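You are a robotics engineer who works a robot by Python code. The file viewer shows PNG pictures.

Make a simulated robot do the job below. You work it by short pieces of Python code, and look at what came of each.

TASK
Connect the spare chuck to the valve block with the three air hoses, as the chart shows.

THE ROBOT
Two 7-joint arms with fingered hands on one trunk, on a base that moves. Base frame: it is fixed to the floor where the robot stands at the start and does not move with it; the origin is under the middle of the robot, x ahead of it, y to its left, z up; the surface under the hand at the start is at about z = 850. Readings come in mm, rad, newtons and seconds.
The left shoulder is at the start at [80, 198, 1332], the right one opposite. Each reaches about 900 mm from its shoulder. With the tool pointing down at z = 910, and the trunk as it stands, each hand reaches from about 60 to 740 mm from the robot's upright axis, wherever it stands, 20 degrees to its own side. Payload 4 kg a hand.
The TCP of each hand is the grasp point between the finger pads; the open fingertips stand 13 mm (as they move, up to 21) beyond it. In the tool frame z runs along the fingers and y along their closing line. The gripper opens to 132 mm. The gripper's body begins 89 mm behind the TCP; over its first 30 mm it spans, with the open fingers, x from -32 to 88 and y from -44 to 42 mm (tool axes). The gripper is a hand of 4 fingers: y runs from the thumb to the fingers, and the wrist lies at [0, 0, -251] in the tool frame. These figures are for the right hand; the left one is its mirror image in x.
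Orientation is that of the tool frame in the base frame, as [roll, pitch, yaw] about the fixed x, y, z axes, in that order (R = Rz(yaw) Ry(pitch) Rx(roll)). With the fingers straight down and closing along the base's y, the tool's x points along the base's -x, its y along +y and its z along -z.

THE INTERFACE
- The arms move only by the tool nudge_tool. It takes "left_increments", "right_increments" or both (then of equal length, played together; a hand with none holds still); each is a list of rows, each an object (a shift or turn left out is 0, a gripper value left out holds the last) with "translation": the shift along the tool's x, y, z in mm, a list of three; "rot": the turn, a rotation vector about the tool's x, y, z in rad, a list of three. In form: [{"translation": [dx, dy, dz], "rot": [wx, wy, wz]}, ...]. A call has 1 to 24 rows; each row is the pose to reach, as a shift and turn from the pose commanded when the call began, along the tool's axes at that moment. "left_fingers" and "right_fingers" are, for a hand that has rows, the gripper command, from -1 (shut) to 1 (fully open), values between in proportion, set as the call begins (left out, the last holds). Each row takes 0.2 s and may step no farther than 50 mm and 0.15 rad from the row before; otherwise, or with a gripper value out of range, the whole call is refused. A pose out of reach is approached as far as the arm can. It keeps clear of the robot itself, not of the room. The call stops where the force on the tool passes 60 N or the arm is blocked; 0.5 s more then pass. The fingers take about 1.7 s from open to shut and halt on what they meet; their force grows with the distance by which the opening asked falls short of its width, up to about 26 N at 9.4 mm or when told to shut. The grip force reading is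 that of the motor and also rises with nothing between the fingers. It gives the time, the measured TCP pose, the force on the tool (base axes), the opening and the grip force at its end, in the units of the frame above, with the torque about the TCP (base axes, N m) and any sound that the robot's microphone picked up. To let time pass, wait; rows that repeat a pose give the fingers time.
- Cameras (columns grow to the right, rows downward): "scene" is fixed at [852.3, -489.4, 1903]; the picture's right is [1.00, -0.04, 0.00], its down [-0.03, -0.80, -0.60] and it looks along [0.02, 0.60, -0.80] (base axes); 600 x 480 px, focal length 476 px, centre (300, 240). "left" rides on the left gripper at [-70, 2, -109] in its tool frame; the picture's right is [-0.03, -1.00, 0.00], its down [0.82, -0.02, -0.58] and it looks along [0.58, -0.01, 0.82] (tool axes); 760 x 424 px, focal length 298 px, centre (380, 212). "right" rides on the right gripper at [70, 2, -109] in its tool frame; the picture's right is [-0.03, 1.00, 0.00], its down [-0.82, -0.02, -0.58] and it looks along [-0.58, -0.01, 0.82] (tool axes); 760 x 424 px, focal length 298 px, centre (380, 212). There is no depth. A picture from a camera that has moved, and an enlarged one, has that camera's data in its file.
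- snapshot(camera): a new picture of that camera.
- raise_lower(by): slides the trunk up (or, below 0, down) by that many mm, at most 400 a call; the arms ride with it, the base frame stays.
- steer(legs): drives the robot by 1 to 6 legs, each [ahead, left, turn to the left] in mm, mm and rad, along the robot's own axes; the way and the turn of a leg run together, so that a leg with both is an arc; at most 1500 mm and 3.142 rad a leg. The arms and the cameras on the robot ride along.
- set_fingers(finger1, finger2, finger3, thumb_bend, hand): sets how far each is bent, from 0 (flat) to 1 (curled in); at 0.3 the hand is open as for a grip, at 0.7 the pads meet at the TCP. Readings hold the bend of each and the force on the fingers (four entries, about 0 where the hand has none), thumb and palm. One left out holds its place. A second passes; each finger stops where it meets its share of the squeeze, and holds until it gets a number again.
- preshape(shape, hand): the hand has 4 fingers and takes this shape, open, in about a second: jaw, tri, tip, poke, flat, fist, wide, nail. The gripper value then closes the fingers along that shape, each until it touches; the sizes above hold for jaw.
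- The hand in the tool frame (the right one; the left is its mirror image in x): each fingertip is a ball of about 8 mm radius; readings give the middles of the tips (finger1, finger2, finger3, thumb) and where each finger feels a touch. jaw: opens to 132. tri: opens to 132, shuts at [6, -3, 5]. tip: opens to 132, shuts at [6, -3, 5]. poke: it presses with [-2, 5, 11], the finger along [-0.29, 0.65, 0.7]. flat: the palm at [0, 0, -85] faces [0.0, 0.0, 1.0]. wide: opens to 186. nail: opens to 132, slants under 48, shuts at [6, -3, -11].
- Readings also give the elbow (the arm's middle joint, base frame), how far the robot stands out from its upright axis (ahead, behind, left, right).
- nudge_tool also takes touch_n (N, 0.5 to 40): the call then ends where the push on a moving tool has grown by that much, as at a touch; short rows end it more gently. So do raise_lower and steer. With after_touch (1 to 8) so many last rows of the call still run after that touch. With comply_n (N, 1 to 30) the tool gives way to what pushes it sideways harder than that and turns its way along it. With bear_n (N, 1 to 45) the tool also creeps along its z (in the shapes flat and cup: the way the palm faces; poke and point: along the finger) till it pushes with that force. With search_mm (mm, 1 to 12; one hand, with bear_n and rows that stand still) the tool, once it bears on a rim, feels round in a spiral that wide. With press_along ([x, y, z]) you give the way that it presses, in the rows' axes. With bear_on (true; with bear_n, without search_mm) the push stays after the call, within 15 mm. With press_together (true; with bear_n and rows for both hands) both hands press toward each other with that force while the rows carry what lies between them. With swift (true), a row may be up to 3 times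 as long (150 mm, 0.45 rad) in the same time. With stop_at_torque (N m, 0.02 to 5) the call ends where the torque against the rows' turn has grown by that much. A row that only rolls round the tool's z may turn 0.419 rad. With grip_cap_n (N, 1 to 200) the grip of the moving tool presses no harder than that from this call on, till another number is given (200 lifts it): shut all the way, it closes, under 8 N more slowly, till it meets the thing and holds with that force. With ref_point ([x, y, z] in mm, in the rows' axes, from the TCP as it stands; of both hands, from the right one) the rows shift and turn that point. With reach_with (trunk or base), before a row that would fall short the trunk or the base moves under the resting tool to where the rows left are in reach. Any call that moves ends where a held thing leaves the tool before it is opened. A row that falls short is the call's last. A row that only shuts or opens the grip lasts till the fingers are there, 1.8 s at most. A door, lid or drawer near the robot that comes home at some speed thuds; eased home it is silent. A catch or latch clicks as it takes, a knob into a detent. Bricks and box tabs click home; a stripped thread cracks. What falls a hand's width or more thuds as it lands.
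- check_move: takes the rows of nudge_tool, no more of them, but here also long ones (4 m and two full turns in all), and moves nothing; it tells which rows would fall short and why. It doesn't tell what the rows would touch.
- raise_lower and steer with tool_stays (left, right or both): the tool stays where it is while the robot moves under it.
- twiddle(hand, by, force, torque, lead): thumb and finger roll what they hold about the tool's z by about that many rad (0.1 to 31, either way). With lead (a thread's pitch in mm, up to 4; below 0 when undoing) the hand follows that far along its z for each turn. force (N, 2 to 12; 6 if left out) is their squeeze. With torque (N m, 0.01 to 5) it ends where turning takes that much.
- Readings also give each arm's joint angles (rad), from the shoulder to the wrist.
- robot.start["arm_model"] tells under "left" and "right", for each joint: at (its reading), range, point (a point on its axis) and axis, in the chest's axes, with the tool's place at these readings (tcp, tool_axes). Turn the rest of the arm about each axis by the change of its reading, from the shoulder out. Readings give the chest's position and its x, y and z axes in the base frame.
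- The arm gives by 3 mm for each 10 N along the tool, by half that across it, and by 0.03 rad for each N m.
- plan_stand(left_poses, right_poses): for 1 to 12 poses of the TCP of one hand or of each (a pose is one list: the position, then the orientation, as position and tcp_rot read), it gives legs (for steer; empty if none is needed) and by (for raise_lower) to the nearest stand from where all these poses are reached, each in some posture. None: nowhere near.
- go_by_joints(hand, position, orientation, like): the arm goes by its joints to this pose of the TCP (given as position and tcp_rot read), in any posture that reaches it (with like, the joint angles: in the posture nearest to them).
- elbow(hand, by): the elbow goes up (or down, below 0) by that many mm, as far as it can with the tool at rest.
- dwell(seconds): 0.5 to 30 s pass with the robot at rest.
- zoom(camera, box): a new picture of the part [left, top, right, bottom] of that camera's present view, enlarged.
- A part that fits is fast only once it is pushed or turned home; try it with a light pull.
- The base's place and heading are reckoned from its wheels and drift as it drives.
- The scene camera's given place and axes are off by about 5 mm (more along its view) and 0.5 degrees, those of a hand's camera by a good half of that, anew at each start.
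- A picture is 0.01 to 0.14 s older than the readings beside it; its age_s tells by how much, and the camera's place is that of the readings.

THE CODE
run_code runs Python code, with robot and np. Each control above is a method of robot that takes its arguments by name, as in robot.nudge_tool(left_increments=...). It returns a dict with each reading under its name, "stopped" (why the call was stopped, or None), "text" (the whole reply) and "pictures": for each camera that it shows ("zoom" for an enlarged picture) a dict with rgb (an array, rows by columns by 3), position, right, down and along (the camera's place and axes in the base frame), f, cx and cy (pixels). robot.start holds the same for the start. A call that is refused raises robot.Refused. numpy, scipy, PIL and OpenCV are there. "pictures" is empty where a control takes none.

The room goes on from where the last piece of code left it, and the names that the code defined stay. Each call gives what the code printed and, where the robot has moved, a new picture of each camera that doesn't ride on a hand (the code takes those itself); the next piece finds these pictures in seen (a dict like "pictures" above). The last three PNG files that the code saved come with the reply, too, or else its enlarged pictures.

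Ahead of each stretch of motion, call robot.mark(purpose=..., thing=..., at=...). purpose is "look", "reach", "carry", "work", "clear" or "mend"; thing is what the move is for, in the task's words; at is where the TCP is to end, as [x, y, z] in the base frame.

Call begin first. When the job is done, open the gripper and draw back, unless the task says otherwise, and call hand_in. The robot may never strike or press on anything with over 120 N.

Request:
begin()

```text
The code runs in /workdir/runs/start0.
time: 0.0
left_position: [345.4, 399.9, 986.2]
left_tcp_rot: [-3.14, -0.001, -3.14]
left_wrist_force: [0.2, 0.1, -0.1]
left_wrist_torque: [-0.02, 0.01, 0.0]
left_finger_gap: 131.8
left_grasp_force: 0.1
left_shape: jaw
left_bend: [0.3, 0.3, 0.3, 0.3]
left_finger forces: [0.0, 0.0, 0.1, 0.0, 0.0, 0.0]
left_fingertips: [[-18.3, 74.1, 5.2], [17.6, 74.7, 5.3], [17.3, -73.5, 5.7], [-18.7, -74.1, 4.9]]
left_joint angles: [0.653, -0.7, 1.6, 1.161, 1.848, 2.861, 2.765]
left_elbow: [118.9, 224.8, 1126.1]
right_position: [572.1, 55.0, 1033.7]
right_tcp_rot: [-3.142, -0.001, 3.142]
right_wrist_force: [-0.6, 0.0, 0.9]
right_wrist_torque: [-0.03, -0.01, -0.01]
right_finger_gap: 131.7
right_grasp_force: 0.0
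right_shape: jaw
right_bend: [0.3, 0.3, 0.3, 0.3]
right_finger forces: [0.0, 0.0, 0.0, 0.1, 0.0, 0.0]
right_fingertips: [[18.3, 73.8, 5.0], [-17.9, 74.3, 4.4], [-18.6, -74.2, 4.7], [18.4, -74.0, 5.0]]
right_joint angles: [-0.475, 0.586, 0.667, 0.808, 1.845, 2.864, 0.747]
right_elbow: [312.1, -78.6, 1171.8]
trunk travel left (down, up): [-741.0, 99.0]
robot x, y, heading: [0.8, -1.8, 0.0]
stands out: [633.0, 275.0, 484.0, 288.0]
chest position: [2.9, 1.6, 1331.5]
chest axes: [[1.0, 0.0, -0.0021], [0.0, 1.0, -0.0012], [0.0021, 0.0012, 1.0]]
at 0 s; pictures: scene
```

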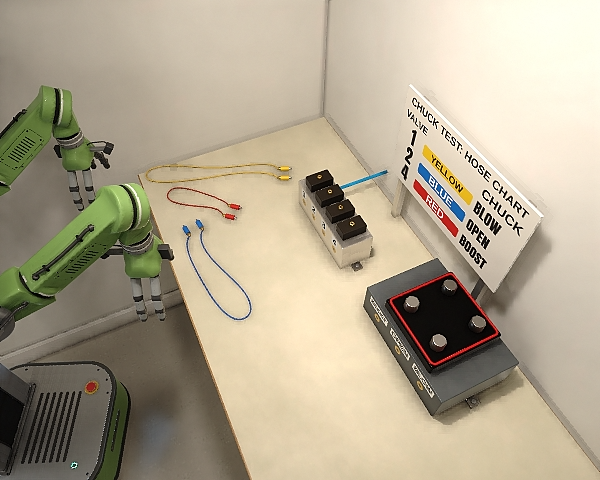

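```python
from PIL import Image
import json
def save(p,name):
    Image.fromarray(np.asarray(p['rgb']).astype(np.uint8)).save(name)
print({k:(v if k not in('pictures','text') else '') for k,v in robot.start.items()})
print({k:v for k,v in robot.start['pictures']['scene'].items() if k!='rgb'})
r=robot.zoom(camera='scene',box=[390,80,560,300]); save(r['pictures']['zoom'],'z1.png')
r=robot.zoom(camera='scene',box=[280,160,400,280]); save(r['pictures']['zoom'],'z2.png')
r=robot.zoom(camera='scene',box=[350,270,470,420]); save(r['pictures']['zoom'],'z3.png')
print(r['text'])
print({k:v for k,v in r['pictures']['zoom'].items() if k!='rgb'}, r['pictures']['zoom']['rgb'].shape)
```

```text
{'stopped': None, 'text': '', 'time': 0.0, 'left_position': [345.4, 399.9, 986.2], 'left_tcp_rot': [-3.14, -0.001, -3.14], 'left_wrist_force': [0.2, 0.1, -0.1], 'left_wrist_torque': [-0.02, 0.01, 0.0], 'left_finger_gap': 131.8, 'left_grasp_force': 0.1, 'left_shape': 'jaw', 'left_bend': [0.3, 0.3, 0.3, 0.3], 'left_finger forces': [0.0, 0.0, 0.1, 0.0, 0.0, 0.0], 'left_fingertips': [[-18.3, 74.1, 5.2], [17.6, 74.7, 5.3], [17.3, -73.5, 5.7], [-18.7, -74.1, 4.9]], 'left_joint angles': [0.653, -0.7, 1.6, 1.161, 1.848, 2.861, 2.765], 'left_elbow': [118.9, 224.8, 1126.1], 'right_position': [572.1, 55.0, 1033.7], 'right_tcp_rot': [-3.142, -0.001, 3.142], 'right_wrist_force': [-0.6, 0.0, 0.9], 'right_wrist_torque': [-0.03, -0.01, -0.01], 'right_finger_gap': 131.7, 'right_grasp_force': 0.0, 'right_shape': 'jaw', 'right_bend': [0.3, 0.3, 0.3, 0.3], 'right_finger forces': [0.0, 0.0, 0.0, 0.1, 0.0, 0.0], 'right_fingertips': [[18.3, 73.8, 5.0], [-17.9, 74.3, 4.4], [-18.6, -74.2, 4.7], [18.4, -74.0, 5.0]], 'right_joint angles': [-0.475, 0.586, 0.667, 0.808, 1.845, 2.864, 0.747], 'right_elbow': [312.1, -78.6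, 1171.8], 'trunk travel left (down, up)': [-741.0, 99.0], 'robot x, y, heading': [0.8, -1.8, 0.0], 'stands out': [633.0, 275.0, 484.0, 288.0], 'chest position': [2.9, 1.6, 1331.5], 'chest axes': [[1.0, 0.0, -0.0021], [0.0, 1.0, -0.0012], [0.0021, 0.0012, 1.0]], 'pictures': '', 'arm_model': {'left': {'at': [0.65293, -0.69953, 1.60012, 1.16064, 1.84743, 2.86007, 2.76478], 'range': [[-1.8675, 1.8675], [-1.15192, 2.16421], [-0.45379, 1.65806], [0.03491, 2.56563], [-2.86234, 2.86234], [-2.86234, 2.86234], [-3.00197, 3.00197]], 'point': [[76.9, 195.9, 100.6], [77.2, 196.0, 0.5], [-8.4, 130.5, -128.2], [114.0, 224.1, -203.9], [195.9, 286.7, -189.5], [341.0, 397.8, -91.3], [341.3, 397.9, -161.3]], 'axis': [[-0.0021, -0.0012, 1.0], [0.6075, -0.7943, 0.0004], [0.6075, -0.7943, 0.0004], [0.6075, -0.7943, 0.0004], [-0.6996, -0.5354, -0.4732], [-0.8069, -0.3192, 0.4971], [-0.0033, -0.0013, 1.0]], 'slides': [False, False, False, False, False, False, False], 'tcp': [341.9, 398.1, -342.6], 'tool_axes': [[-1.0, 0.0001, -0.0033], [0.0001, 1.0, 0.0013], [0.0033, 0.0013, -1.0]]}, 'right': {'at': [-0.47403, 0.58591, 0.66741, 0.80844, 1.84446, 2.86391, 0.74683], 'range': [[-1.8675, 1.8675], [-1.15192, 2.16421], [-0.45379, 1.65806], [0.03491, 2.56563], [-2.86234, 2.86234], [-2.86234, 2.86234], [-3.00197, 3.00197]], 'point': [[76.9, -199.2, 100.1], [77.2, -199.1, 0.1], [160.1, -156.5, -139.6], [312.1, -78.5, -157.4], [403.8, -31.5, -142.9], [566.4, 52.0, -44.6], [566.5, 52.1, -114.6]], 'axis': [[0.0021, 0.0012, -1.0], [0.4565, -0.8897, -0.0001], [0.4565, -0.8897, -0.0001], [0.4565, -0.8897, -0.0001], [0.7836, 0.4021, 0.4736], [0.6364, 0.5896, -0.4974], [0.0022, 0.0023, -1.0]], 'slides': [False, False, False, False, False, False, False], 'tcp': [566.9, 52.5, -296.0], 'tool_axes': [[-1.0, -0.0004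, -0.0022], [-0.0003, 1.0, 0.0023], [0.0022, 0.0023, -1.0]]}}}
{'position': array([ 852.3, -489.4, 1903. ]), 'right': array([ 0.9994, -0.0354,  0.    ]), 'down': array([-0.0284, -0.8021, -0.5965]), 'along': array([ 0.0211,  0.5961, -0.8026]), 'f': 476.1, 'cx': 300.0, 'cy': 240.0, 'age_s': 0.111}
3.20 times; it has an f, cx and cy of its own
{'position': array([ 852.3, -489.4, 1903. ]), 'right': array([ 0.9994, -0.0354,  0.    ]), 'down': array([-0.0284, -0.8021, -0.5965]), 'along': array([ 0.0211,  0.5961, -0.8026]), 'f': 1523.5, 'cx': -52.0, 'cy': -96.0, 'age_s': 0.111} (480, 600, 3)
at 0 s; pictures: z1.png, z2.png, z3.png
```

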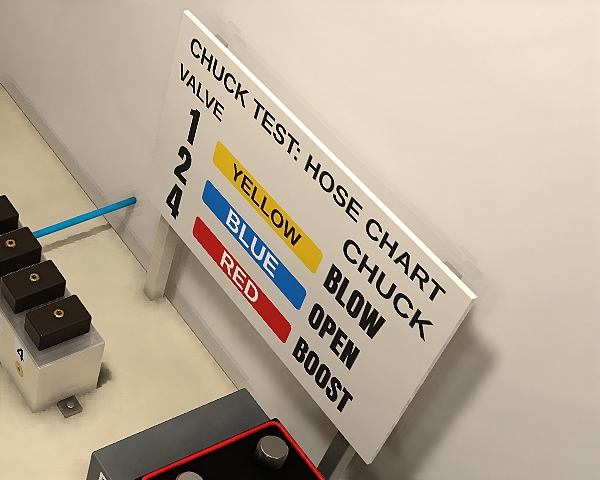

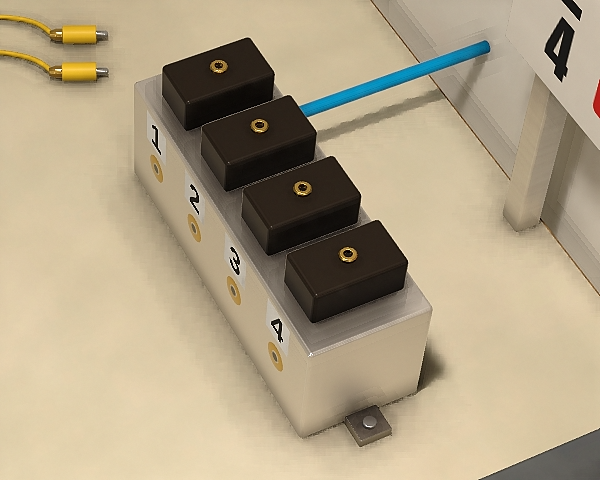

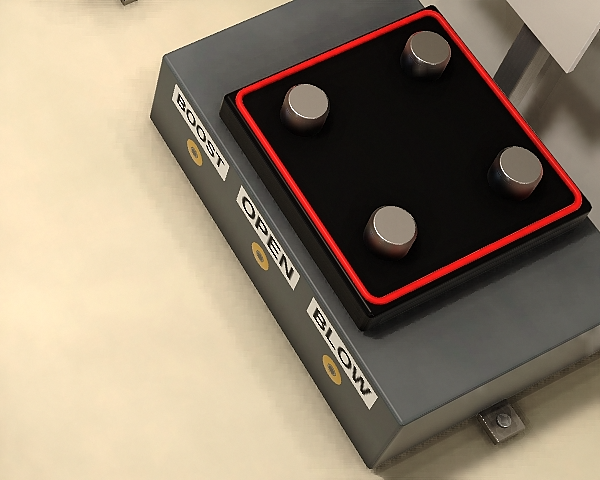

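```python
r=robot.zoom(camera='scene',box=[130,140,310,330]); save(r['pictures']['zoom'],'z1.png')
L0=robot.snapshot(camera='left')['pictures']['left']; save(L0,'l.png')
R0=robot.snapshot(camera='right')['pictures']['right']; save(R0,'r.png')
for p in (L0,R0): print({k:v for k,v in p.items() if k!='rgb'})
```

```text
{'position': array([ 415.7,  402.4, 1094.9]), 'right': array([ 0.0251, -0.9997,  0.002 ]), 'down': array([-0.8146, -0.0193,  0.5798]), 'along': array([-0.5795, -0.0162, -0.8148]), 'f': 297.7, 'cx': 380.0, 'cy': 212.0, 'age_s': 0.114}
{'position': array([ 501.2,   56.9, 1141.7]), 'right': array([ 2.430e-02,  9.997e-01, -6.000e-04]), 'down': array([ 0.8171, -0.0195,  0.5762]), 'along': array([ 0.576 , -0.0144, -0.8173]), 'f': 297.7, 'cx': 380.0, 'cy': 212.0, 'age_s': 0.098}
at 0 s; pictures: z1.png, l.png, r.png
```

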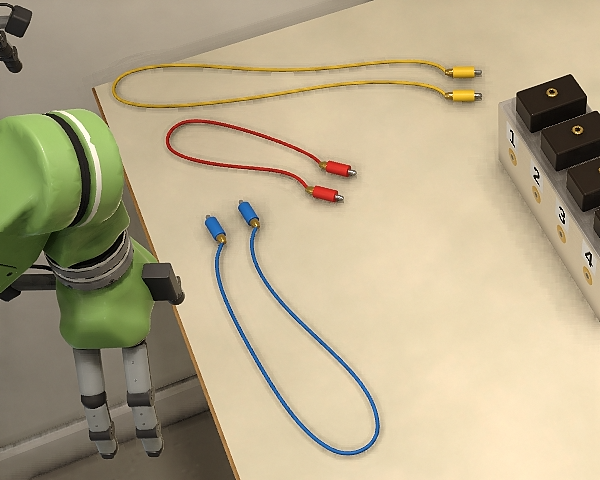

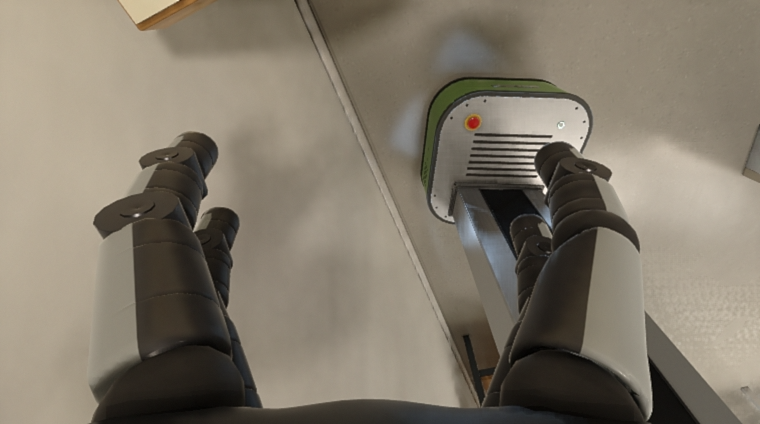

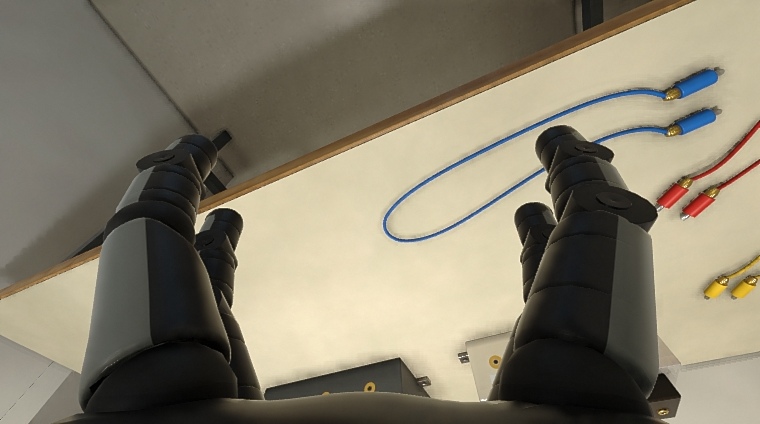

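```python
from scipy.spatial.transform import Rotation as Rot
import cv2
def ray(p,u,v):
    d=p['along']+p['right']*(u-p['cx'])/p['f']+p['down']*(v-p['cy'])/p['f']
    return np.array(p['position'],float), d/np.linalg.norm(d)
def onz(p,u,v,z):
    o,d=ray(p,u,v); return o+d*(z-o[2])/d[2]
def tri(*obs):
    A=np.zeros((3,3));b=np.zeros(3);rs=[]
    for p,u,v in obs:
        o,d=ray(p,u,v);M=np.eye(3)-np.outer(d,d);A+=M;b+=M@o;rs.append((o,M))
    x=np.linalg.solve(A,b)
    return x,[round(float(np.linalg.norm(M@(x-o))),2) for o,M in rs]
def proj(p,X):
    d=np.array(X,float)-p['position']; z=d@p['along']
    return np.array([p['cx']+p['f']*(d@p['right'])/z,p['cy']+p['f']*(d@p['down'])/z])
def zm(cam,box,name):
    p=robot.zoom(camera=cam,box=box)['pictures']['zoom']; save(p,name); return p
np.set_printoptions(precision=2,suppress=True)
Zs1=zm('scene',[170,160,295,260],'z1.png')
Zr1=zm('right',[630,50,760,150],'z2.png')
Zr2=zm('right',[630,160,760,310],'z3.png')
```

```text
at 0 s; pictures: z1.png, z2.png, z3.png
```

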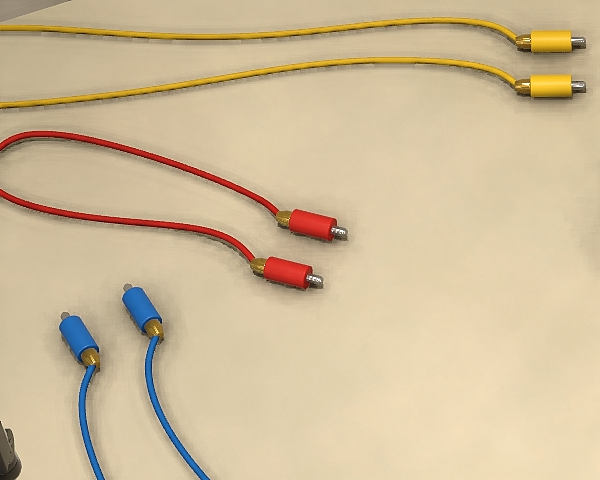

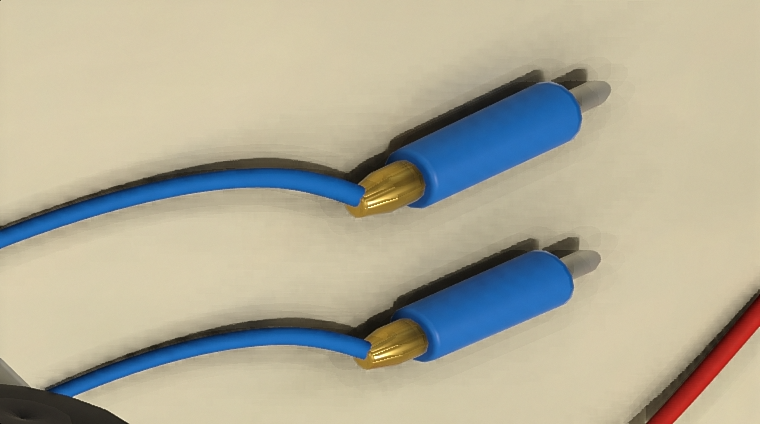

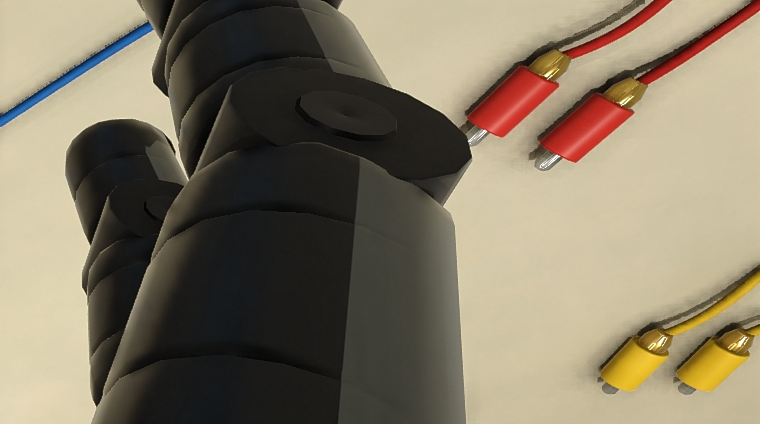

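```python
print('blueA',tri((Zs1,79,338),(Zr1,487,144)))
print('blueB',tri((Zs1,142,308),(Zr1,486,305)))
print('red near',tri((Zs1,287,273),(Zr2,512,103)))
print('red far',tri((Zs1,313,225),(Zr2,587,127)))
print('yel near',tri((Zs1,551,86),(Zr2,634,364)))
print('yel far',tri((Zs1,551,42),(Zr2,712,365)))
Zr3=zm('right',[300,320,530,424],'z1.png')
Zsv=zm('scene',[290,180,370,260],'z2.png')
Zsc=zm('scene',[355,290,455,410],'z3.png')
```

```text
blueA (array([566.65, 328.68, 864.12]), [2.03, 2.03])
blueB (array([600.84, 349.8 , 863.07]), [1.55, 1.55])
red near (array([683.93, 372.81, 863.27]), [1.36, 1.36])
red far (array([697.23, 410.77, 861.65]), [1.31, 1.31])
yel near (array([841.9 , 519.69, 861.42]), [0.43, 0.43])
yel far (array([842.56, 557.51, 862.29]), [0.36, 0.36])
at 0 s; pictures: z1.png, z2.png, z3.png
```

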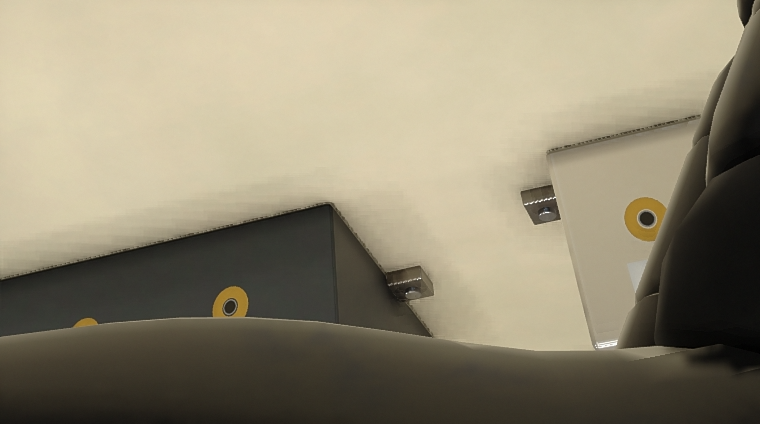

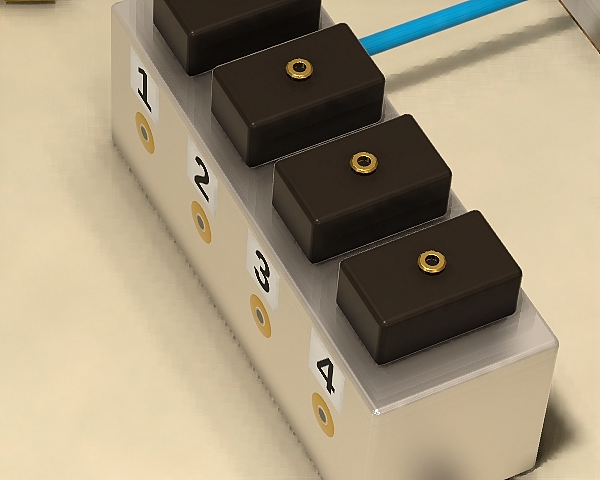

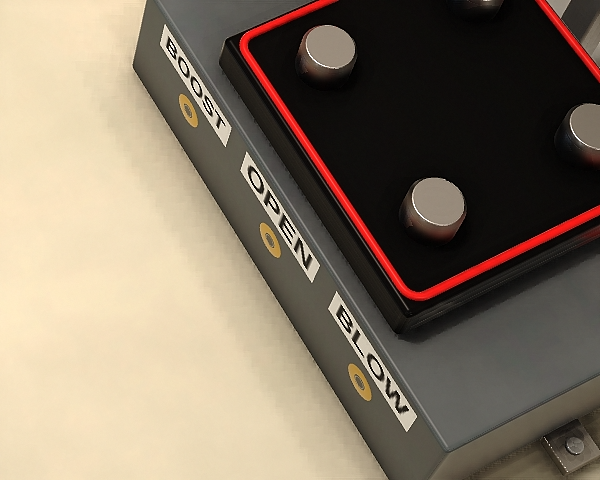

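```python
S0=robot.start['pictures']['scene']
v4,e=tri((Zsv,322.5,415),(Zr3,646.5,218.5)); print('v4',v4,e)
cb,e=tri((Zsc,188,110),(Zr3,230.5,306)); print('boost',cb,e)
print('chuck corner',tri((Zsc,133,68),(Zr3,330,204)))
for n,(u,v) in dict(v1=(145,132),v2=(201,222),v3=(260.5,316),v4=(322.5,415)).items(): print(n,onz(Zsv,u,v,v4[2]))
for n,(u,v) in dict(boost=(188,110),open=(270,240),blow=(359.5,382)).items(): print(n,onz(Zsc,u,v,cb[2]))
for uv in [(139,175),(250,479),(325,117),(598,478)]: print('table',onz(S0,*uv,853))
for uv in [(0,292),(380,139),(680,2)]: print('table r',onz(R0,*uv,853))
for uv in [(147,174),(167,195),(236,319),(160,168),(190,188)]: print('hose',onz(S0,*uv,855))
for n,(a,b) in dict(blueA=((92,365),(65,313)),blueB=((156,335),(126,286)),redn=((252,264),(324,283)),redf=((277,217),(348,235)),yn=((516,87),(586,87)),yf=((517,42),(586,43))).items():
    A=onz(Zs1,*a,862);B=onz(Zs1,*b,862);d=B-A;print(n,A,B,np.linalg.norm(d),np.degrees(np.arctan2(d[1],d[0])))
for n,(a,b) in dict(blueA=((360,197),(610,88)),blueB=((365,350),(600,259))).items():
    A=onz(Zr1,*a,862);B=onz(Zr1,*b,862);d=B-A;print(n,A,B,np.linalg.norm(d),np.degrees(np.arctan2(d[1],d[0])))
```

```text
v4 [965.4  226.29 895.81] [0.33, 0.33]
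boost [1051.88   25.78  894.37] [0.28, 0.28]
chuck corner (array([1030.43,   79.42,  850.87]), [0.84, 0.84])
v1 [895.14 390.81 895.81]
v2 [918.44 335.64 895.81]
v3 [942.04 280.79 895.81]
v4 [965.38 225.88 895.81]
boost [1051.98   26.08  894.37]
open [1087.4   -56.6   894.37]
blow [1122.72 -139.1   894.37]
table [396.6  555.38 853.  ]
table [ 758.82 -301.54  853.  ]
table [983.31 808.28 853.  ]
table [1455.57 -324.4   853.  ]
table r [ 834.78 -508.42  853.  ]
table r [614.33  54.   853.  ]
table r [506.88 294.29 853.  ]
hose [421.21 556.79 855.  ]
hose [493.61 468.13 855.  ]
hose [715.19  54.33 855.  ]
hose [457.33 581.28 855.  ]
hose [558.55 493.85 855.  ]
blueA [576.51 308.03 862.  ] [556.92 346.62 862.  ] 43.2800606133427 116.91711373834853
blueB [611.16 328.51 862.  ] [590.43 365.63 862.  ] 42.521675414820706 119.17749632753173
redn [663.22 379.79 862.  ] [706.34 363.79 862.  ] 45.98799153577011 -20.349456340990304
redf [675.96 415.93 862.  ] [719.06 400.25 862.  ] 45.86655076728594 -19.990579090753894
yn [820.08 518.49 862.  ] [864.03 516.93 862.  ] 43.97767901635499 -2.0286401500479805
yf [821.01 558.11 862.  ] [865.02 555.66 862.  ] 44.08119329759939 -3.1918246394475305
blueA [576.96 312.72 862.  ] [556.65 352.21 862.  ] 44.40886567237664 117.22286419403186
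blueB [610.95 331.57 862.  ] [591.43 372.05 862.  ] 44.94096157365757 115.75162970255911
at 0 s; pictures: none, as the robot has not moved
```

```python
TH=np.arctan2(1122.72-895.14,390.81+139.1); print(np.degrees(TH))
nv=np.array([np.cos(TH),np.sin(TH),0]); tv=np.array([-np.sin(TH),np.cos(TH),0]); ez=np.array([0,0,1.])
def T(X): X=np.array(X,float); return np.array([X@nv,X@tv,X[2]])
def B(a,b,z): return a*nv+b*tv+z*ez
def ona(p,u,v,a):
    o,d=ray(p,u,v); return o+d*(a-o@nv)/(d@nv)
print('v4',T(v4),'boost',T(cb))
print('valve top corner',T(ona(Zsv,376,412,T(v4)[0])), 'left top',T(ona(Zsv,111,8,T(v4)[0])),'left bottom',T(ona(Zsv,112,145,T(v4)[0])))
print('chuck top corner',T(ona(Zsc,447,453,T(cb)[0])),'bottom',T(ona(Zsc,133,68,T(cb)[0])))
print('wall foot',T(onz(S0,10,365,0)),T(onz(S0,180,304,0)), T(onz(L0,400,230,0)),T(onz(L0,320,50,0)))
print('leg feet r',T(onz(R0,226,135,0)),T(onz(R0,590,25,0)))
print('base',[onz(L0,u,v,300) for u,v in [(450,105),(500,90),(560,92),(590,120),(430,200),(458,187),(540,187)]])
a=zm('left',[380,40,760,300],'z1.png')
a=zm('scene',[0,260,260,480],'z2.png')
a=zm('right',[150,0,650,250],'z3.png')
```

```text
23.242030889508573
v4 [ 976.36 -173.04  895.81] boost [ 976.69 -391.4   894.37]
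valve top corner [ 976.36 -213.77  948.98] left top [976.36  42.14 944.84] left bottom [976.36  41.57 849.5 ]
chuck top corner [ 976.69 -630.51  944.7 ] bottom [ 976.69 -335.39  853.19]
wall foot [-176.13  421.95    0.  ] [548.25 398.39   0.  ] [-315.29  444.15    0.  ] [489.87 433.89   0.  ]
leg feet r [ 619.78 -881.45    0.  ] [822.52 449.19   0.  ]
base [array([197.44, 212.5 , 300.  ]), array([237.65,  91.53, 300.  ]), array([236.6 , -62.77, 300.  ]), array([ 167.39, -170.56,  300.  ]), array([-98.95, 228.47, 300.  ]), array([-49.02, 147.7 , 300.  ]), array([ -42.95, -106.27,  300.  ])]
at 0 s; pictures: z1.png, z2.png, z3.png
```

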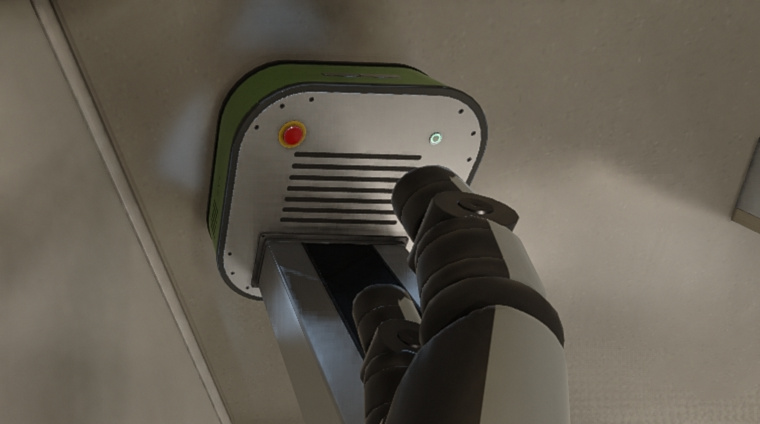

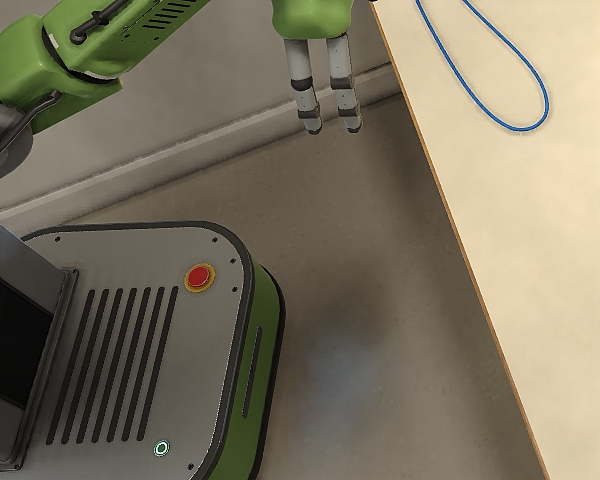

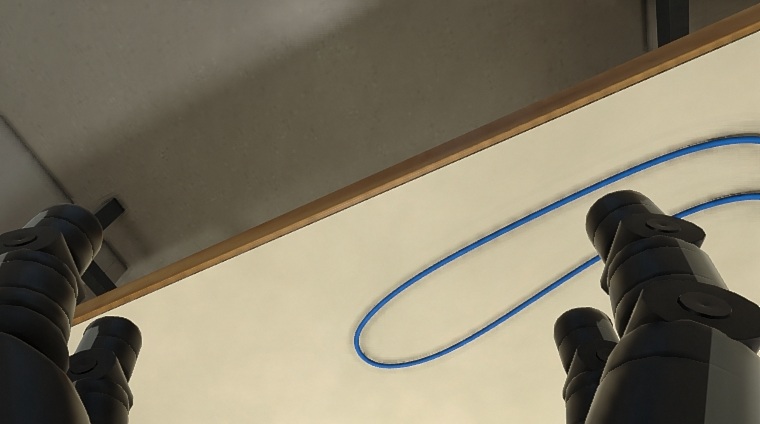

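```python
print('thing at right',onz(L0,744,172,0),T(onz(L0,744,172,0)),onz(L0,759,180,0),onz(L0,759,120,0))
from scipy.optimize import least_squares
AM=robot.start['arm_model']
def fk(hand,q,pts=False):
    m=AM[hand];R=np.eye(3);t=np.zeros(3);P=[]
    for i in range(7):
        p=np.array(m['point'][i]);ax=np.array(m['axis'][i]);ax=ax/np.linalg.norm(ax)
        P.append(R@p+t)
        Ri=Rot.from_rotvec(ax*(q[i]-m['at'][i])).as_matrix()
        t=t+R@(p-Ri@p);R=R@Ri
    pos=R@np.array(m['tcp'])+t; Rt=R@np.array(m['tool_axes']).T
    return (pos,Rt,P) if pts else (pos,Rt)
def ik(hand,pos,Rt,q0,w=0.02):
    m=AM[hand];lo=np.array(m['range'])[:,0]+.02;hi=np.array(m['range'])[:,1]-.02
    q0=np.clip(q0,lo+1e-3,hi-1e-3)
    def f(q):
        p,R=fk(hand,q)
        return np.r_[(p-pos),300*Rot.from_matrix(R@Rt.T).as_rotvec(),w*10*(q-q0)]
    s=least_squares(f,q0,bounds=(lo,hi));return s.x,np.linalg.norm(s.fun[:6])
def Rl(head,tilt=0.):
    # left tool: +x along heading (table frame, deg), z down, fingers leaning forward by tilt
    h=TH+np.radians(head);f=np.array([np.cos(h),np.sin(h),0]);t=np.radians(tilt)
    z=-ez*np.cos(t)+f*np.sin(t);x=f*np.cos(t)+ez*np.sin(t);return np.c_[x,np.cross(z,x),z]
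targets=dict(redn=(775,75,860,-43),redf=(800,0,860,100),blueA=(650,80,860,94),blueB=(690,86,860,94),yn=(978,148,860,-25),yf=(994,183,860,-26),
 v1=(960,7,895,0),v2=(960,-53,895,0),v4=(960,-173,895,0),boost=(960,-391,895,0),open=(960,-481,895,0),blow=(960,-571,895,0))
def evalstand(a,b,phi,dz,tilt):
    c=B(a,b,1331.5+dz);Rc=Rot.from_euler('z',TH+np.radians(phi)).as_matrix()
    for n,(A,Bb,z,h) in targets.items():
        Rt=Rl(h,tilt);p=B(A,Bb,z)-Rt@np.array([18,0,5])
        pl=Rc.T@(p-c);Rr=Rc.T@Rt
        q0=np.array(AM['left']['at']);q0[0]=np.arctan2(pl[1]-196,pl[0]-77);q0[1:4]=[.5,.67,.8];q0[6]=-0.38+(q0[0]-.653)-np.radians(h+phi*0)-TH+TH+np.radians(phi)
        q,e=ik('left',pl,Rr,q0);print(n,pl.round(),q,round(e,1),'reach',round(np.hypot(pl[0]-77,pl[1]-196)))
evalstand(390,-340,-23,0,10)
```

```text
thing at right [ -124.65 -1117.65     0.  ] [-555.58 -977.76    0.  ] [ -160.16 -1208.62     0.  ] [   89.02 -1014.44     0.  ]
redn [ 175.  539. -470.] [ 1.42 -0.35  0.89  1.34  2.36  2.47 -1.1 ] 0.0 reach 356
redf [ 255.  458. -470.] [ 0.39 -1.13  1.64  0.78  2.23  1.42 -2.98] 155.3 reach 316
blueA [  84.  472. -470.] [ 1.46 -0.38  0.23  2.18  2.12  2.42  1.19] 0.0 reach 276
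blueB [ 118.  493. -470.] [ 1.34 -0.29  0.22  2.11  2.06  2.46  1.27] 0.0 reach 300
yn [ 332.  680. -470.] [ 1.16  0.45  0.39  0.89  2.61  2.05 -0.29] 0.0 reach 547
yf [ 333.  718. -470.] [ 1.19  0.66  0.26  0.7   2.69  1.91 -0.28] 0.0 reach 582
v1 [ 372.  535. -435.] [0.9  0.04 0.48 1.52 2.3  2.42 0.18] 0.0 reach 449
v2 [ 395.  480. -435.] [ 0.76 -0.02  0.46  1.64  2.24  2.47  0.27] 0.0 reach 426
v4 [ 442.  369. -435.] [ 0.45 -0.05  0.38  1.78  2.15  2.52  0.53] 0.0 reach 404
boost [ 527.  169. -435.] [-0.11  0.14  0.29  1.64  2.08  2.48  1.07] 0.0 reach 451
open [ 563.   86. -435.] [-0.28  0.3   0.27  1.43  2.14  2.37  1.32] 0.0 reach 498
blow [ 598.    3. -435.] [-0.41  0.52  0.21  1.14  2.24  2.19  1.58] 0.0 reach 556
at 0 s; pictures: none, as the robot has not moved
```

```python
print('right wall foot',T(onz(R0,92,5,0)),T(onz(R0,150,80,0)),T(onz(R0,190,125,0)))
print('table far right',T(onz(R0,0,292,853)),T(onz(R0,0,345,853)),T(onz(R0,80,380,853)),T(onz(R0,5,300,853)))
def Rr(head,tilt=0.):
    R=Rl(head,tilt); return R@np.diag([-1,-1,1.])
c=B(385,-340,1331.5)
for (A,Bb,z,h,tl) in [(680,-720,1030,50,25),(700,-700,1000,50,30),(700,-700,1000,45,35),(650,-700,1000,40,30)]:
    Rt=Rr(h,tl);pl=B(A,Bb,z)-c
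    q0=np.array(AM['right']['at']);q0[0]=0.4;q0[6]=2
    q,e=ik('right',pl,Rt,q0);_,_,P=fk('right',q,True)
    print(q,round(e,1),[T(p+c).round() for p in P[2:]])
a=zm('right',[0,0,300,424],'z1.png')
```

```text
right wall foot [ 111.25 -973.83    0.  ] [ 346.75 -988.62    0.  ] [ 529.77 -981.17    0.  ]
table far right [ 566.4  -796.58  853.  ] [ 650.02 -947.33  853.  ] [ 790.09 -937.6   853.  ] [ 580.45 -809.44  853.  ]
[ 1.8  -1.13  1.64  0.81  2.39  2.84  2.98] 408.7 [array([ 467., -431., 1260.]), array([ 401., -522., 1131.]), array([ 350., -591., 1071.]), array([ 232., -753., 1019.]), array([ 283., -735.,  975.])]
[ 1.84 -1.13  1.64  0.63  2.37  2.84  2.98] 402.7 [array([ 473., -435., 1260.]), array([ 402., -523., 1131.]), array([ 356., -580., 1057.]), array([ 238., -727.,  970.]), array([ 294., -705.,  935.])]
[ 1.85 -1.13  1.64  0.54  2.39  2.84  2.98] 401.5 [array([ 473., -435., 1260.]), array([ 402., -523., 1131.]), array([ 361., -574., 1050.]), array([ 248., -714.,  946.]), array([ 307., -690.,  916.])]
[ 1.85 -1.13  1.64  0.66  2.35  2.84  2.98] 385.4 [array([ 473., -435., 1260.]), array([ 402., -523., 1131.]), array([ 355., -582., 1059.]), array([ 235., -730.,  977.]), array([ 290., -708.,  940.])]
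at 0 s; pictures: z1.png
```

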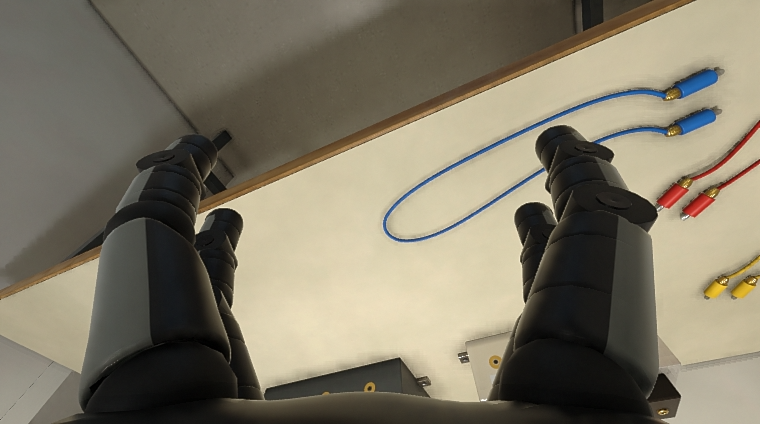

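```python
from scipy.spatial.transform import Slerp
def follow(hand,q,p1,R1,n=12):
    p0,R0_=fk(hand,q);sl=Slerp([0,1],Rot.from_matrix([R0_,R1]));es=[]
    for s in np.linspace(0,1,n+1)[1:]:
        q,e=ik(hand,p0+(p1-p0)*s,sl(s).as_matrix(),q);es.append(e)
    return q,max(es)
for (A,Bb,z,h,tl) in [(680,-720,1030,30,20),(700,-700,1000,35,30),(700,-700,1000,25,35),(650,-680,1000,30,30),(680,-680,980,30,35)]:
    Rt=Rr(h,tl);pl=B(A,Bb,z)-c
    q,e=follow('right',np.array(AM['right']['at']),pl,Rt);_,_,P=fk('right',q,True)
    print(q,round(e,1),[T(p+c).round() for p in P[2:]])
    cam=dict(position=B(A,Bb,z)+Rt@np.array([70,2,-109]),right=Rt@np.array([-.03,1,0]),down=Rt@np.array([-.82,-.02,-.58]),along=Rt@np.array([-.58,-.01,.82]),f=298,cx=380,cy=212)
    print('  cam',T(cam['position']).round(),[proj(cam,B(976,b_,895)).round() for b_ in (7,-173,-391,-571)])
```

```text
[ 0.34 -0.76  1.62  1.3   2.34  2.73 -0.68] 0.0 [array([ 293., -475., 1209.]), array([ 404., -577., 1127.]), array([ 478., -646., 1151.]), array([ 606., -763., 1266.]), array([ 626., -751., 1200.])]
  cam [ 590. -770. 1108.] [array([588., 307.]), array([538., 295.]), array([459., 277.]), array([373., 257.])]
[ 0.38 -0.56  1.18  1.55  2.58  2.68 -0.66] 0.0 [array([ 315., -491., 1189.]), array([ 405., -580., 1074.]), array([ 476., -652., 1100.]), array([ 597., -772., 1218.]), array([ 626., -752., 1157.])]
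  cam [ 605. -764. 1059.] [array([554., 274.]), array([510., 264.]), array([437., 248.]), array([349., 229.])]
[ 0.42 -0.5   0.91  1.82  2.75  2.55 -0.39] 0.0 [array([ 323., -494., 1184.]), array([ 392., -568., 1045.]), array([ 459., -641., 1077.]), array([ 569., -761., 1206.]), array([ 606., -744., 1149.])]
  cam [ 591. -749. 1049.] [array([615., 243.]), array([561., 236.]), array([477., 224.]), array([384., 211.])]
[ 0.45 -0.79  1.2   1.77  2.59  2.67 -0.64] 0.0 [array([ 299., -463., 1214.]), array([ 364., -537., 1073.]), array([ 430., -614., 1099.]), array([ 541., -743., 1218.]), array([ 571., -725., 1157.])]
  cam [ 549. -736. 1059.] [array([560., 273.]), array([510., 265.]), array([431., 252.]), array([342., 238.])]
[ 0.44 -0.58  0.89  1.86  2.77  2.54 -0.5 ] 0.0 [array([ 317., -485., 1191.]), array([ 374., -549., 1042.]), array([ 442., -625., 1068.]), array([ 555., -752., 1186.]), array([ 590., -732., 1129.])]
  cam [ 575. -738. 1029.] [array([570., 257.]), array([521., 250.]), array([441., 238.]), array([349., 225.])]
at 0 s; pictures: none, as the robot has not moved
```

```python
st=B(385,-340,0);print(st)
robot.mark(purpose='reach',thing='red air hose',at=[345.4+st[0],399.9+st[1],986.2])
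r=robot.steer(legs=[[float(st[0]-0.8),float(st[1]+1.8),0.0]])
print(r['text'])
last=r
L1=robot.snapshot(camera='left')['pictures']['left']; save(L1,'l.png')
R1=robot.snapshot(camera='right')['pictures']['right']; save(R1,'r.png')
```

```text
[ 487.93 -160.48    0.  ]
time: 3.6
left_position: [835.2, 245.9, 987.5]
left_tcp_rot: [-3.141, -0.001, -3.134]
left_wrist_force: [0.3, 0.1, 0.4]
left_wrist_torque: [-0.03, 0.01, -0.02]
left_finger_gap: 131.8
left_grasp_force: 0.1
left_shape: jaw
left_bend: [0.3, 0.3, 0.3, 0.3]
left_finger forces: [0.0, 0.0, 0.1, 0.0, 0.1, 0.0]
left_fingertips: [[-18.3, 74.1, 5.2], [17.6, 74.7, 5.3], [17.3, -73.5, 5.7], [-18.7, -74.1, 4.9]]
left_joint angles: [0.654, -0.7, 1.604, 1.157, 1.847, 2.861, 2.763]
left_elbow: [612.7, 70.3, 1128.1]
right_position: [1062.5, -96.1, 1033.5]
right_tcp_rot: [-3.14, -0.002, -3.132]
right_wrist_force: [0.3, 0.4, -0.4]
right_wrist_torque: [-0.03, -0.01, -0.02]
right_finger_gap: 131.7
right_grasp_force: 0.1
right_shape: jaw
right_bend: [0.3, 0.3, 0.3, 0.3]
right_finger forces: [0.1, 0.1, 0.0, 0.0, 0.1, 0.1]
right_fingertips: [[18.3, 73.8, 5.0], [-17.9, 74.3, 4.4], [-18.6, -74.2, 4.7], [18.4, -74.0, 5.0]]
right_joint angles: [-0.475, 0.586, 0.67, 0.805, 1.841, 2.866, 0.745]
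right_elbow: [809.4, -229.7, 1174.9]
trunk travel left (down, up): [-741.0, 99.0]
robot x, y, heading: [495.0, -158.1, 0.009]
stands out: [631.0, 275.0, 484.0, 287.0]
chest position: [494.9, -155.9, 1331.9]
chest axes: [[1.0, 0.0093, -0.0004], [-0.0093, 1.0, -0.0016], [0.0004, 0.0016, 1.0]]
at 4 s; pictures: scene, l.png, r.png
```

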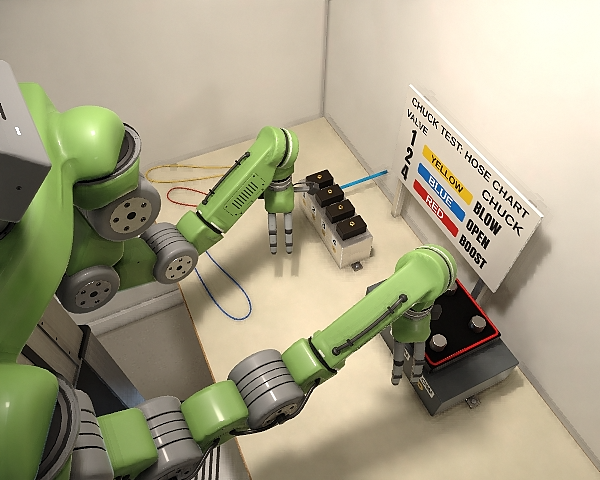

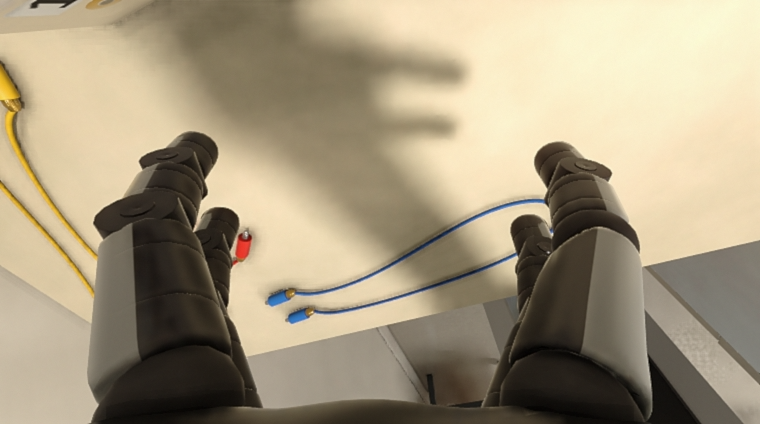

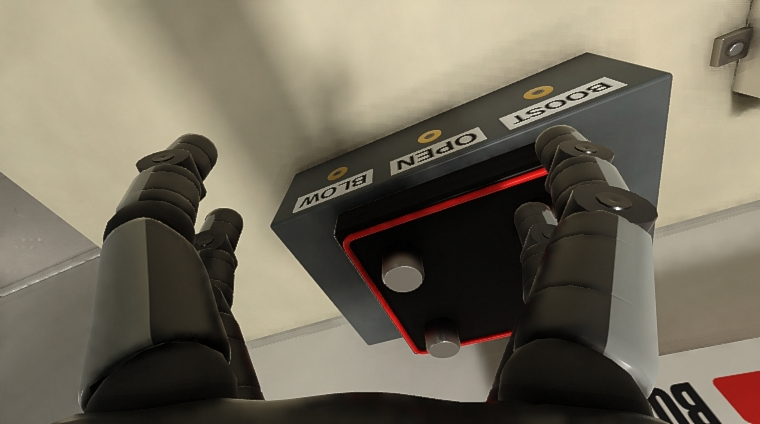

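```python
def pose(r,h): return np.array(r[h+'_position'],float),Rot.from_euler('xyz',r[h+'_tcp_rot']).as_matrix()
poseL1=pose(last,'left');poseR1=pose(last,'right')
Zr4=zm('right',[310,60,570,205],'z1.png')
Zl1=zm('left',[190,215,390,335],'z2.png')
Zs2=zm('scene',[230,160,330,270],'z3.png')
for n,X in dict(boost=B(976.7,-391.4,894.4),open=B(976.7,-481.4,894.4),blow=B(976.7,-571.4,894.4)).items(): print(n,proj(Zr4,X))
for n,X in dict(bA=[566.65,328.68,862],bB=[600.84,349.8,862],rn=[683.93,372.81,862]).items(): print(n,proj(Zl1,X))
p,R=poseL1
for t in last['left_fingertips']: print(proj(Zs2,p+R@np.array(t)),proj(L1,p+R@np.array(t)))
```

```text
boost [655.84  85.57]
open [340.09 216.78]
blow [ 72.77 327.87]
bA [448.55 369.41]
bB [377.   308.17]
rn [260.37 128.74]
[339.64 178.85] [201.37 149.55]
[278.55 180.13] [224.37 220.53]
[282.33 385.22] [534.41 225.91]
[348.32 382.99] [565.33 157.93]
at 4 s; pictures: z1.png, z2.png, z3.png
```

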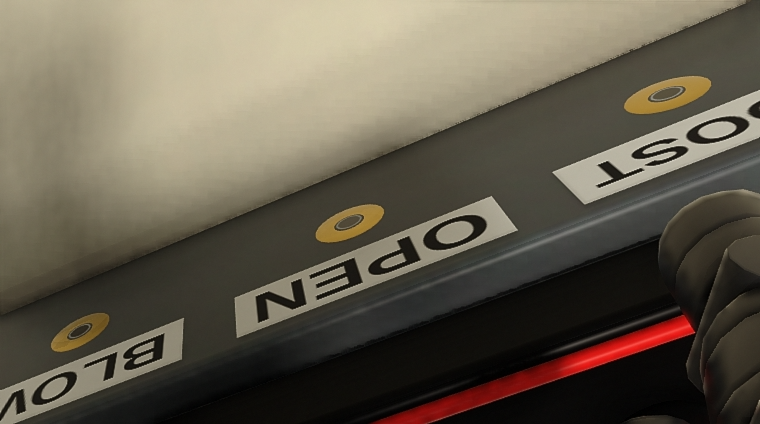

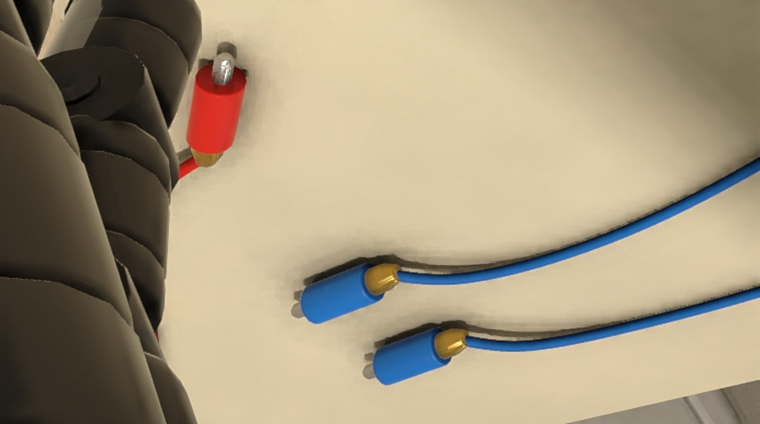

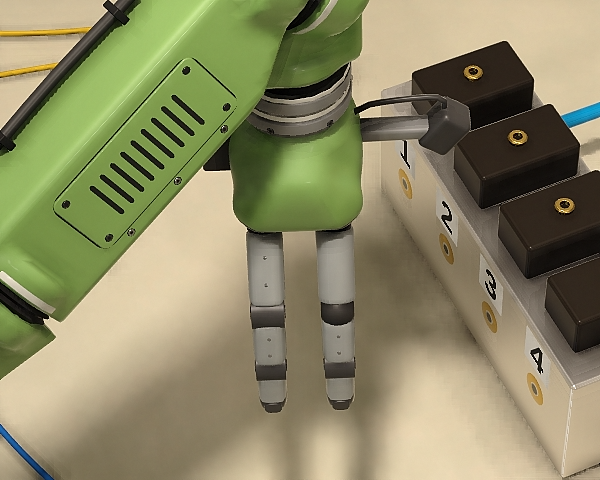

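```python
rn=onz(Zl1,216,112,861);print('red near now',rn,T(rn))
robot.mark(purpose='reach',thing='red air hose',at=[float(rn[0]),float(rn[1]),930.])
r=robot.preshape(shape='tip',hand='left');last=r
for k in r:
    if k.startswith('left'):print(k,r[k])
L2=robot.snapshot(camera='left')['pictures']['left']; save(L2,'l.png')
a=zm('scene',[230,170,330,270],'z3.png')
```

```text
red near now [689.32 385.12 861.  ] [785.36  81.85 861.  ]
left_position [836.0, 246.5, 986.4]
left_tcp_rot [-3.141, -0.003, -3.134]
left_wrist_force [-0.4, 1.3, -0.2]
left_wrist_torque [-0.01, -0.01, -0.02]
left_finger_gap 131.8
left_grasp_force 0.0
left_shape tip
left_bend [0.3, 0.3, 0.3, 0.3]
left_finger forces [0.0, 0.0, 0.0, 0.1, 0.0, 0.0]
left_fingertips [[-18.3, 74.1, 5.2], [17.6, 74.7, 5.3], [17.3, -73.5, 5.7], [-18.7, -74.1, 4.9]]
left_joint angles [0.653, -0.698, 1.602, 1.155, 1.847, 2.861, 2.765]
left_elbow [607.4, 68.2, 1128.0]
at 5 s; pictures: scene, l.png, z3.png
```

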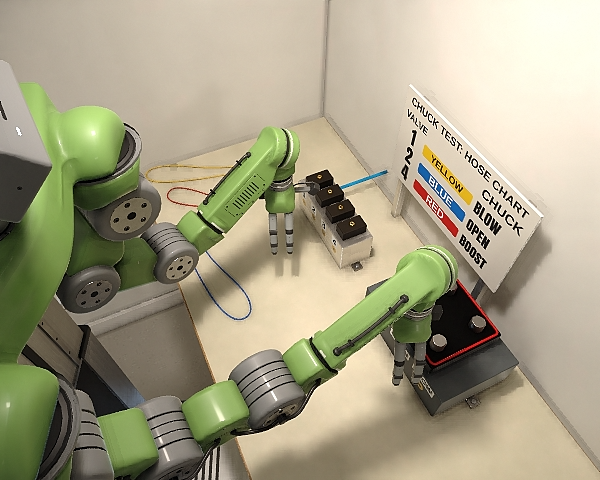

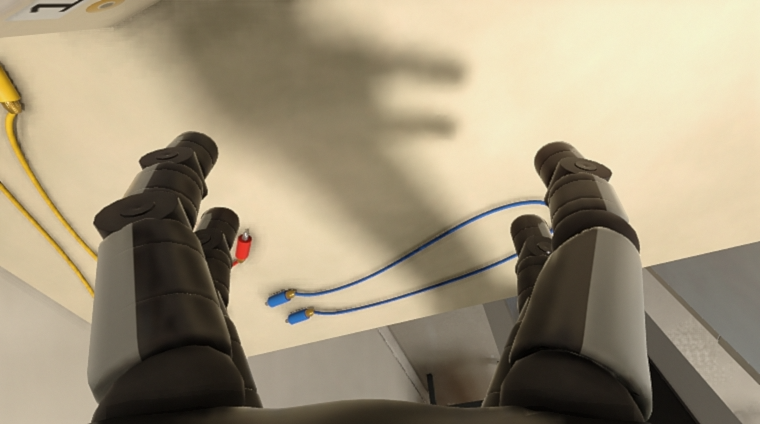

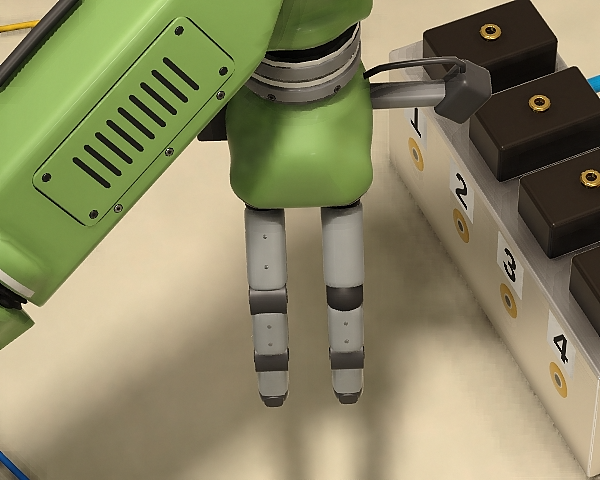

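```python
def rows_from(p0,R0_,poses):
    return [dict(translation=[float(x) for x in R0_.T@(p-p0)],rot=[float(x) for x in Rot.from_matrix(R0_.T@R).as_rotvec()]) for p,R in poses]
def ease(n,k=0.5):
    s=np.linspace(0,1,n+1)[1:];return (1-k)*s+k*(3*s**2-2*s**3)
def line(p0,R0_,p1,R1_,n,k=0.5):
    w=Rot.from_matrix(R1_@R0_.T).as_rotvec()
    return [(p0+(p1-p0)*s,Rot.from_rotvec(w*s).as_matrix()@R0_) for s in ease(n,k)]
def show(r,h='left'):
    p,R=pose(r,h)
    print('t',r['time'],'stopped',r['stopped']);print(h,'T',T(p),'head',round(np.degrees(np.arctan2(R[1,0],R[0,0])-TH),2),'tilt',round(np.degrees(np.arcsin(R[2,0])),2),'roll',round(np.degrees(np.arcsin(R[2,1])),2))
    print(' F(table)',T(r[h+'_wrist_force']),'tq',r[h+'_wrist_torque'],'gap',r[h+'_finger_gap'],'grip',r[h+'_grasp_force'],'ff',r[h+'_finger forces'],'bend',r[h+'_bend'])
    print(' tips',r[h+'_fingertips'],'q',r[h+'_joint angles'])
    known=('time','left_','right_','trunk','robot x','stands','chest')
    for l in r['text'].split('\n'):
        if not l.startswith(known) or 'touch' in l or 'mean' in l: print('  |',l)
def gv(mm): return float(2*mm/132-1)
p0,Ra=pose(last,'left');Rt=Rl(-43,0)
p1=np.array([rn[0],rn[1],935.])-Rt[:,0]*12
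h0=np.degrees(np.arctan2(Ra[1,0],Ra[0,0])-TH)%360;print(h0)
ss=ease(24,0.0);sp=ease(24,0.7)
PL=[(p0+(p1-p0)*b,Rl(h0+(-43-h0)*a,0)) for a,b in zip(ss,sp)]
rl=rows_from(p0,Ra,PL)
q0,Rq=pose(last,'right')
rr=rows_from(q0,Rq,line(q0,Rq,B(765,-725,1005),Rr(52,25),24,0.8))
print(robot.check_move(left_increments=rl,right_increments=rr)['text'])
```

```text
157.19299611649143
left hand would fall short: row 4, 5, 6, 7, 8, 9, 10, 11, 12, 13, 14, 15, 16, 17, 18, 19, 20, 21, 22, 23, 24 (row 4: the arm would meet the robot's body; short by 8.0 mm and 0.14 rad; another posture of the arm reaches the last pose; with reach_with the robot looks for a place from which the rows are in reach)
left fingertips at the last pose, as now bent (base frame): [[636.0, 324.0, 931.0], [670.0, 312.0, 931.0], [720.0, 451.0, 931.0], [686.0, 463.0, 931.0]]
right fingertips at the last pose, as now bent (base frame): [[912.0, -360.0, 993.0], [920.0, -328.0, 1008.0], [1063.0, -366.0, 1009.0], [1055.0, -397.0, 993.0]]
at 5 s; pictures: scene
```

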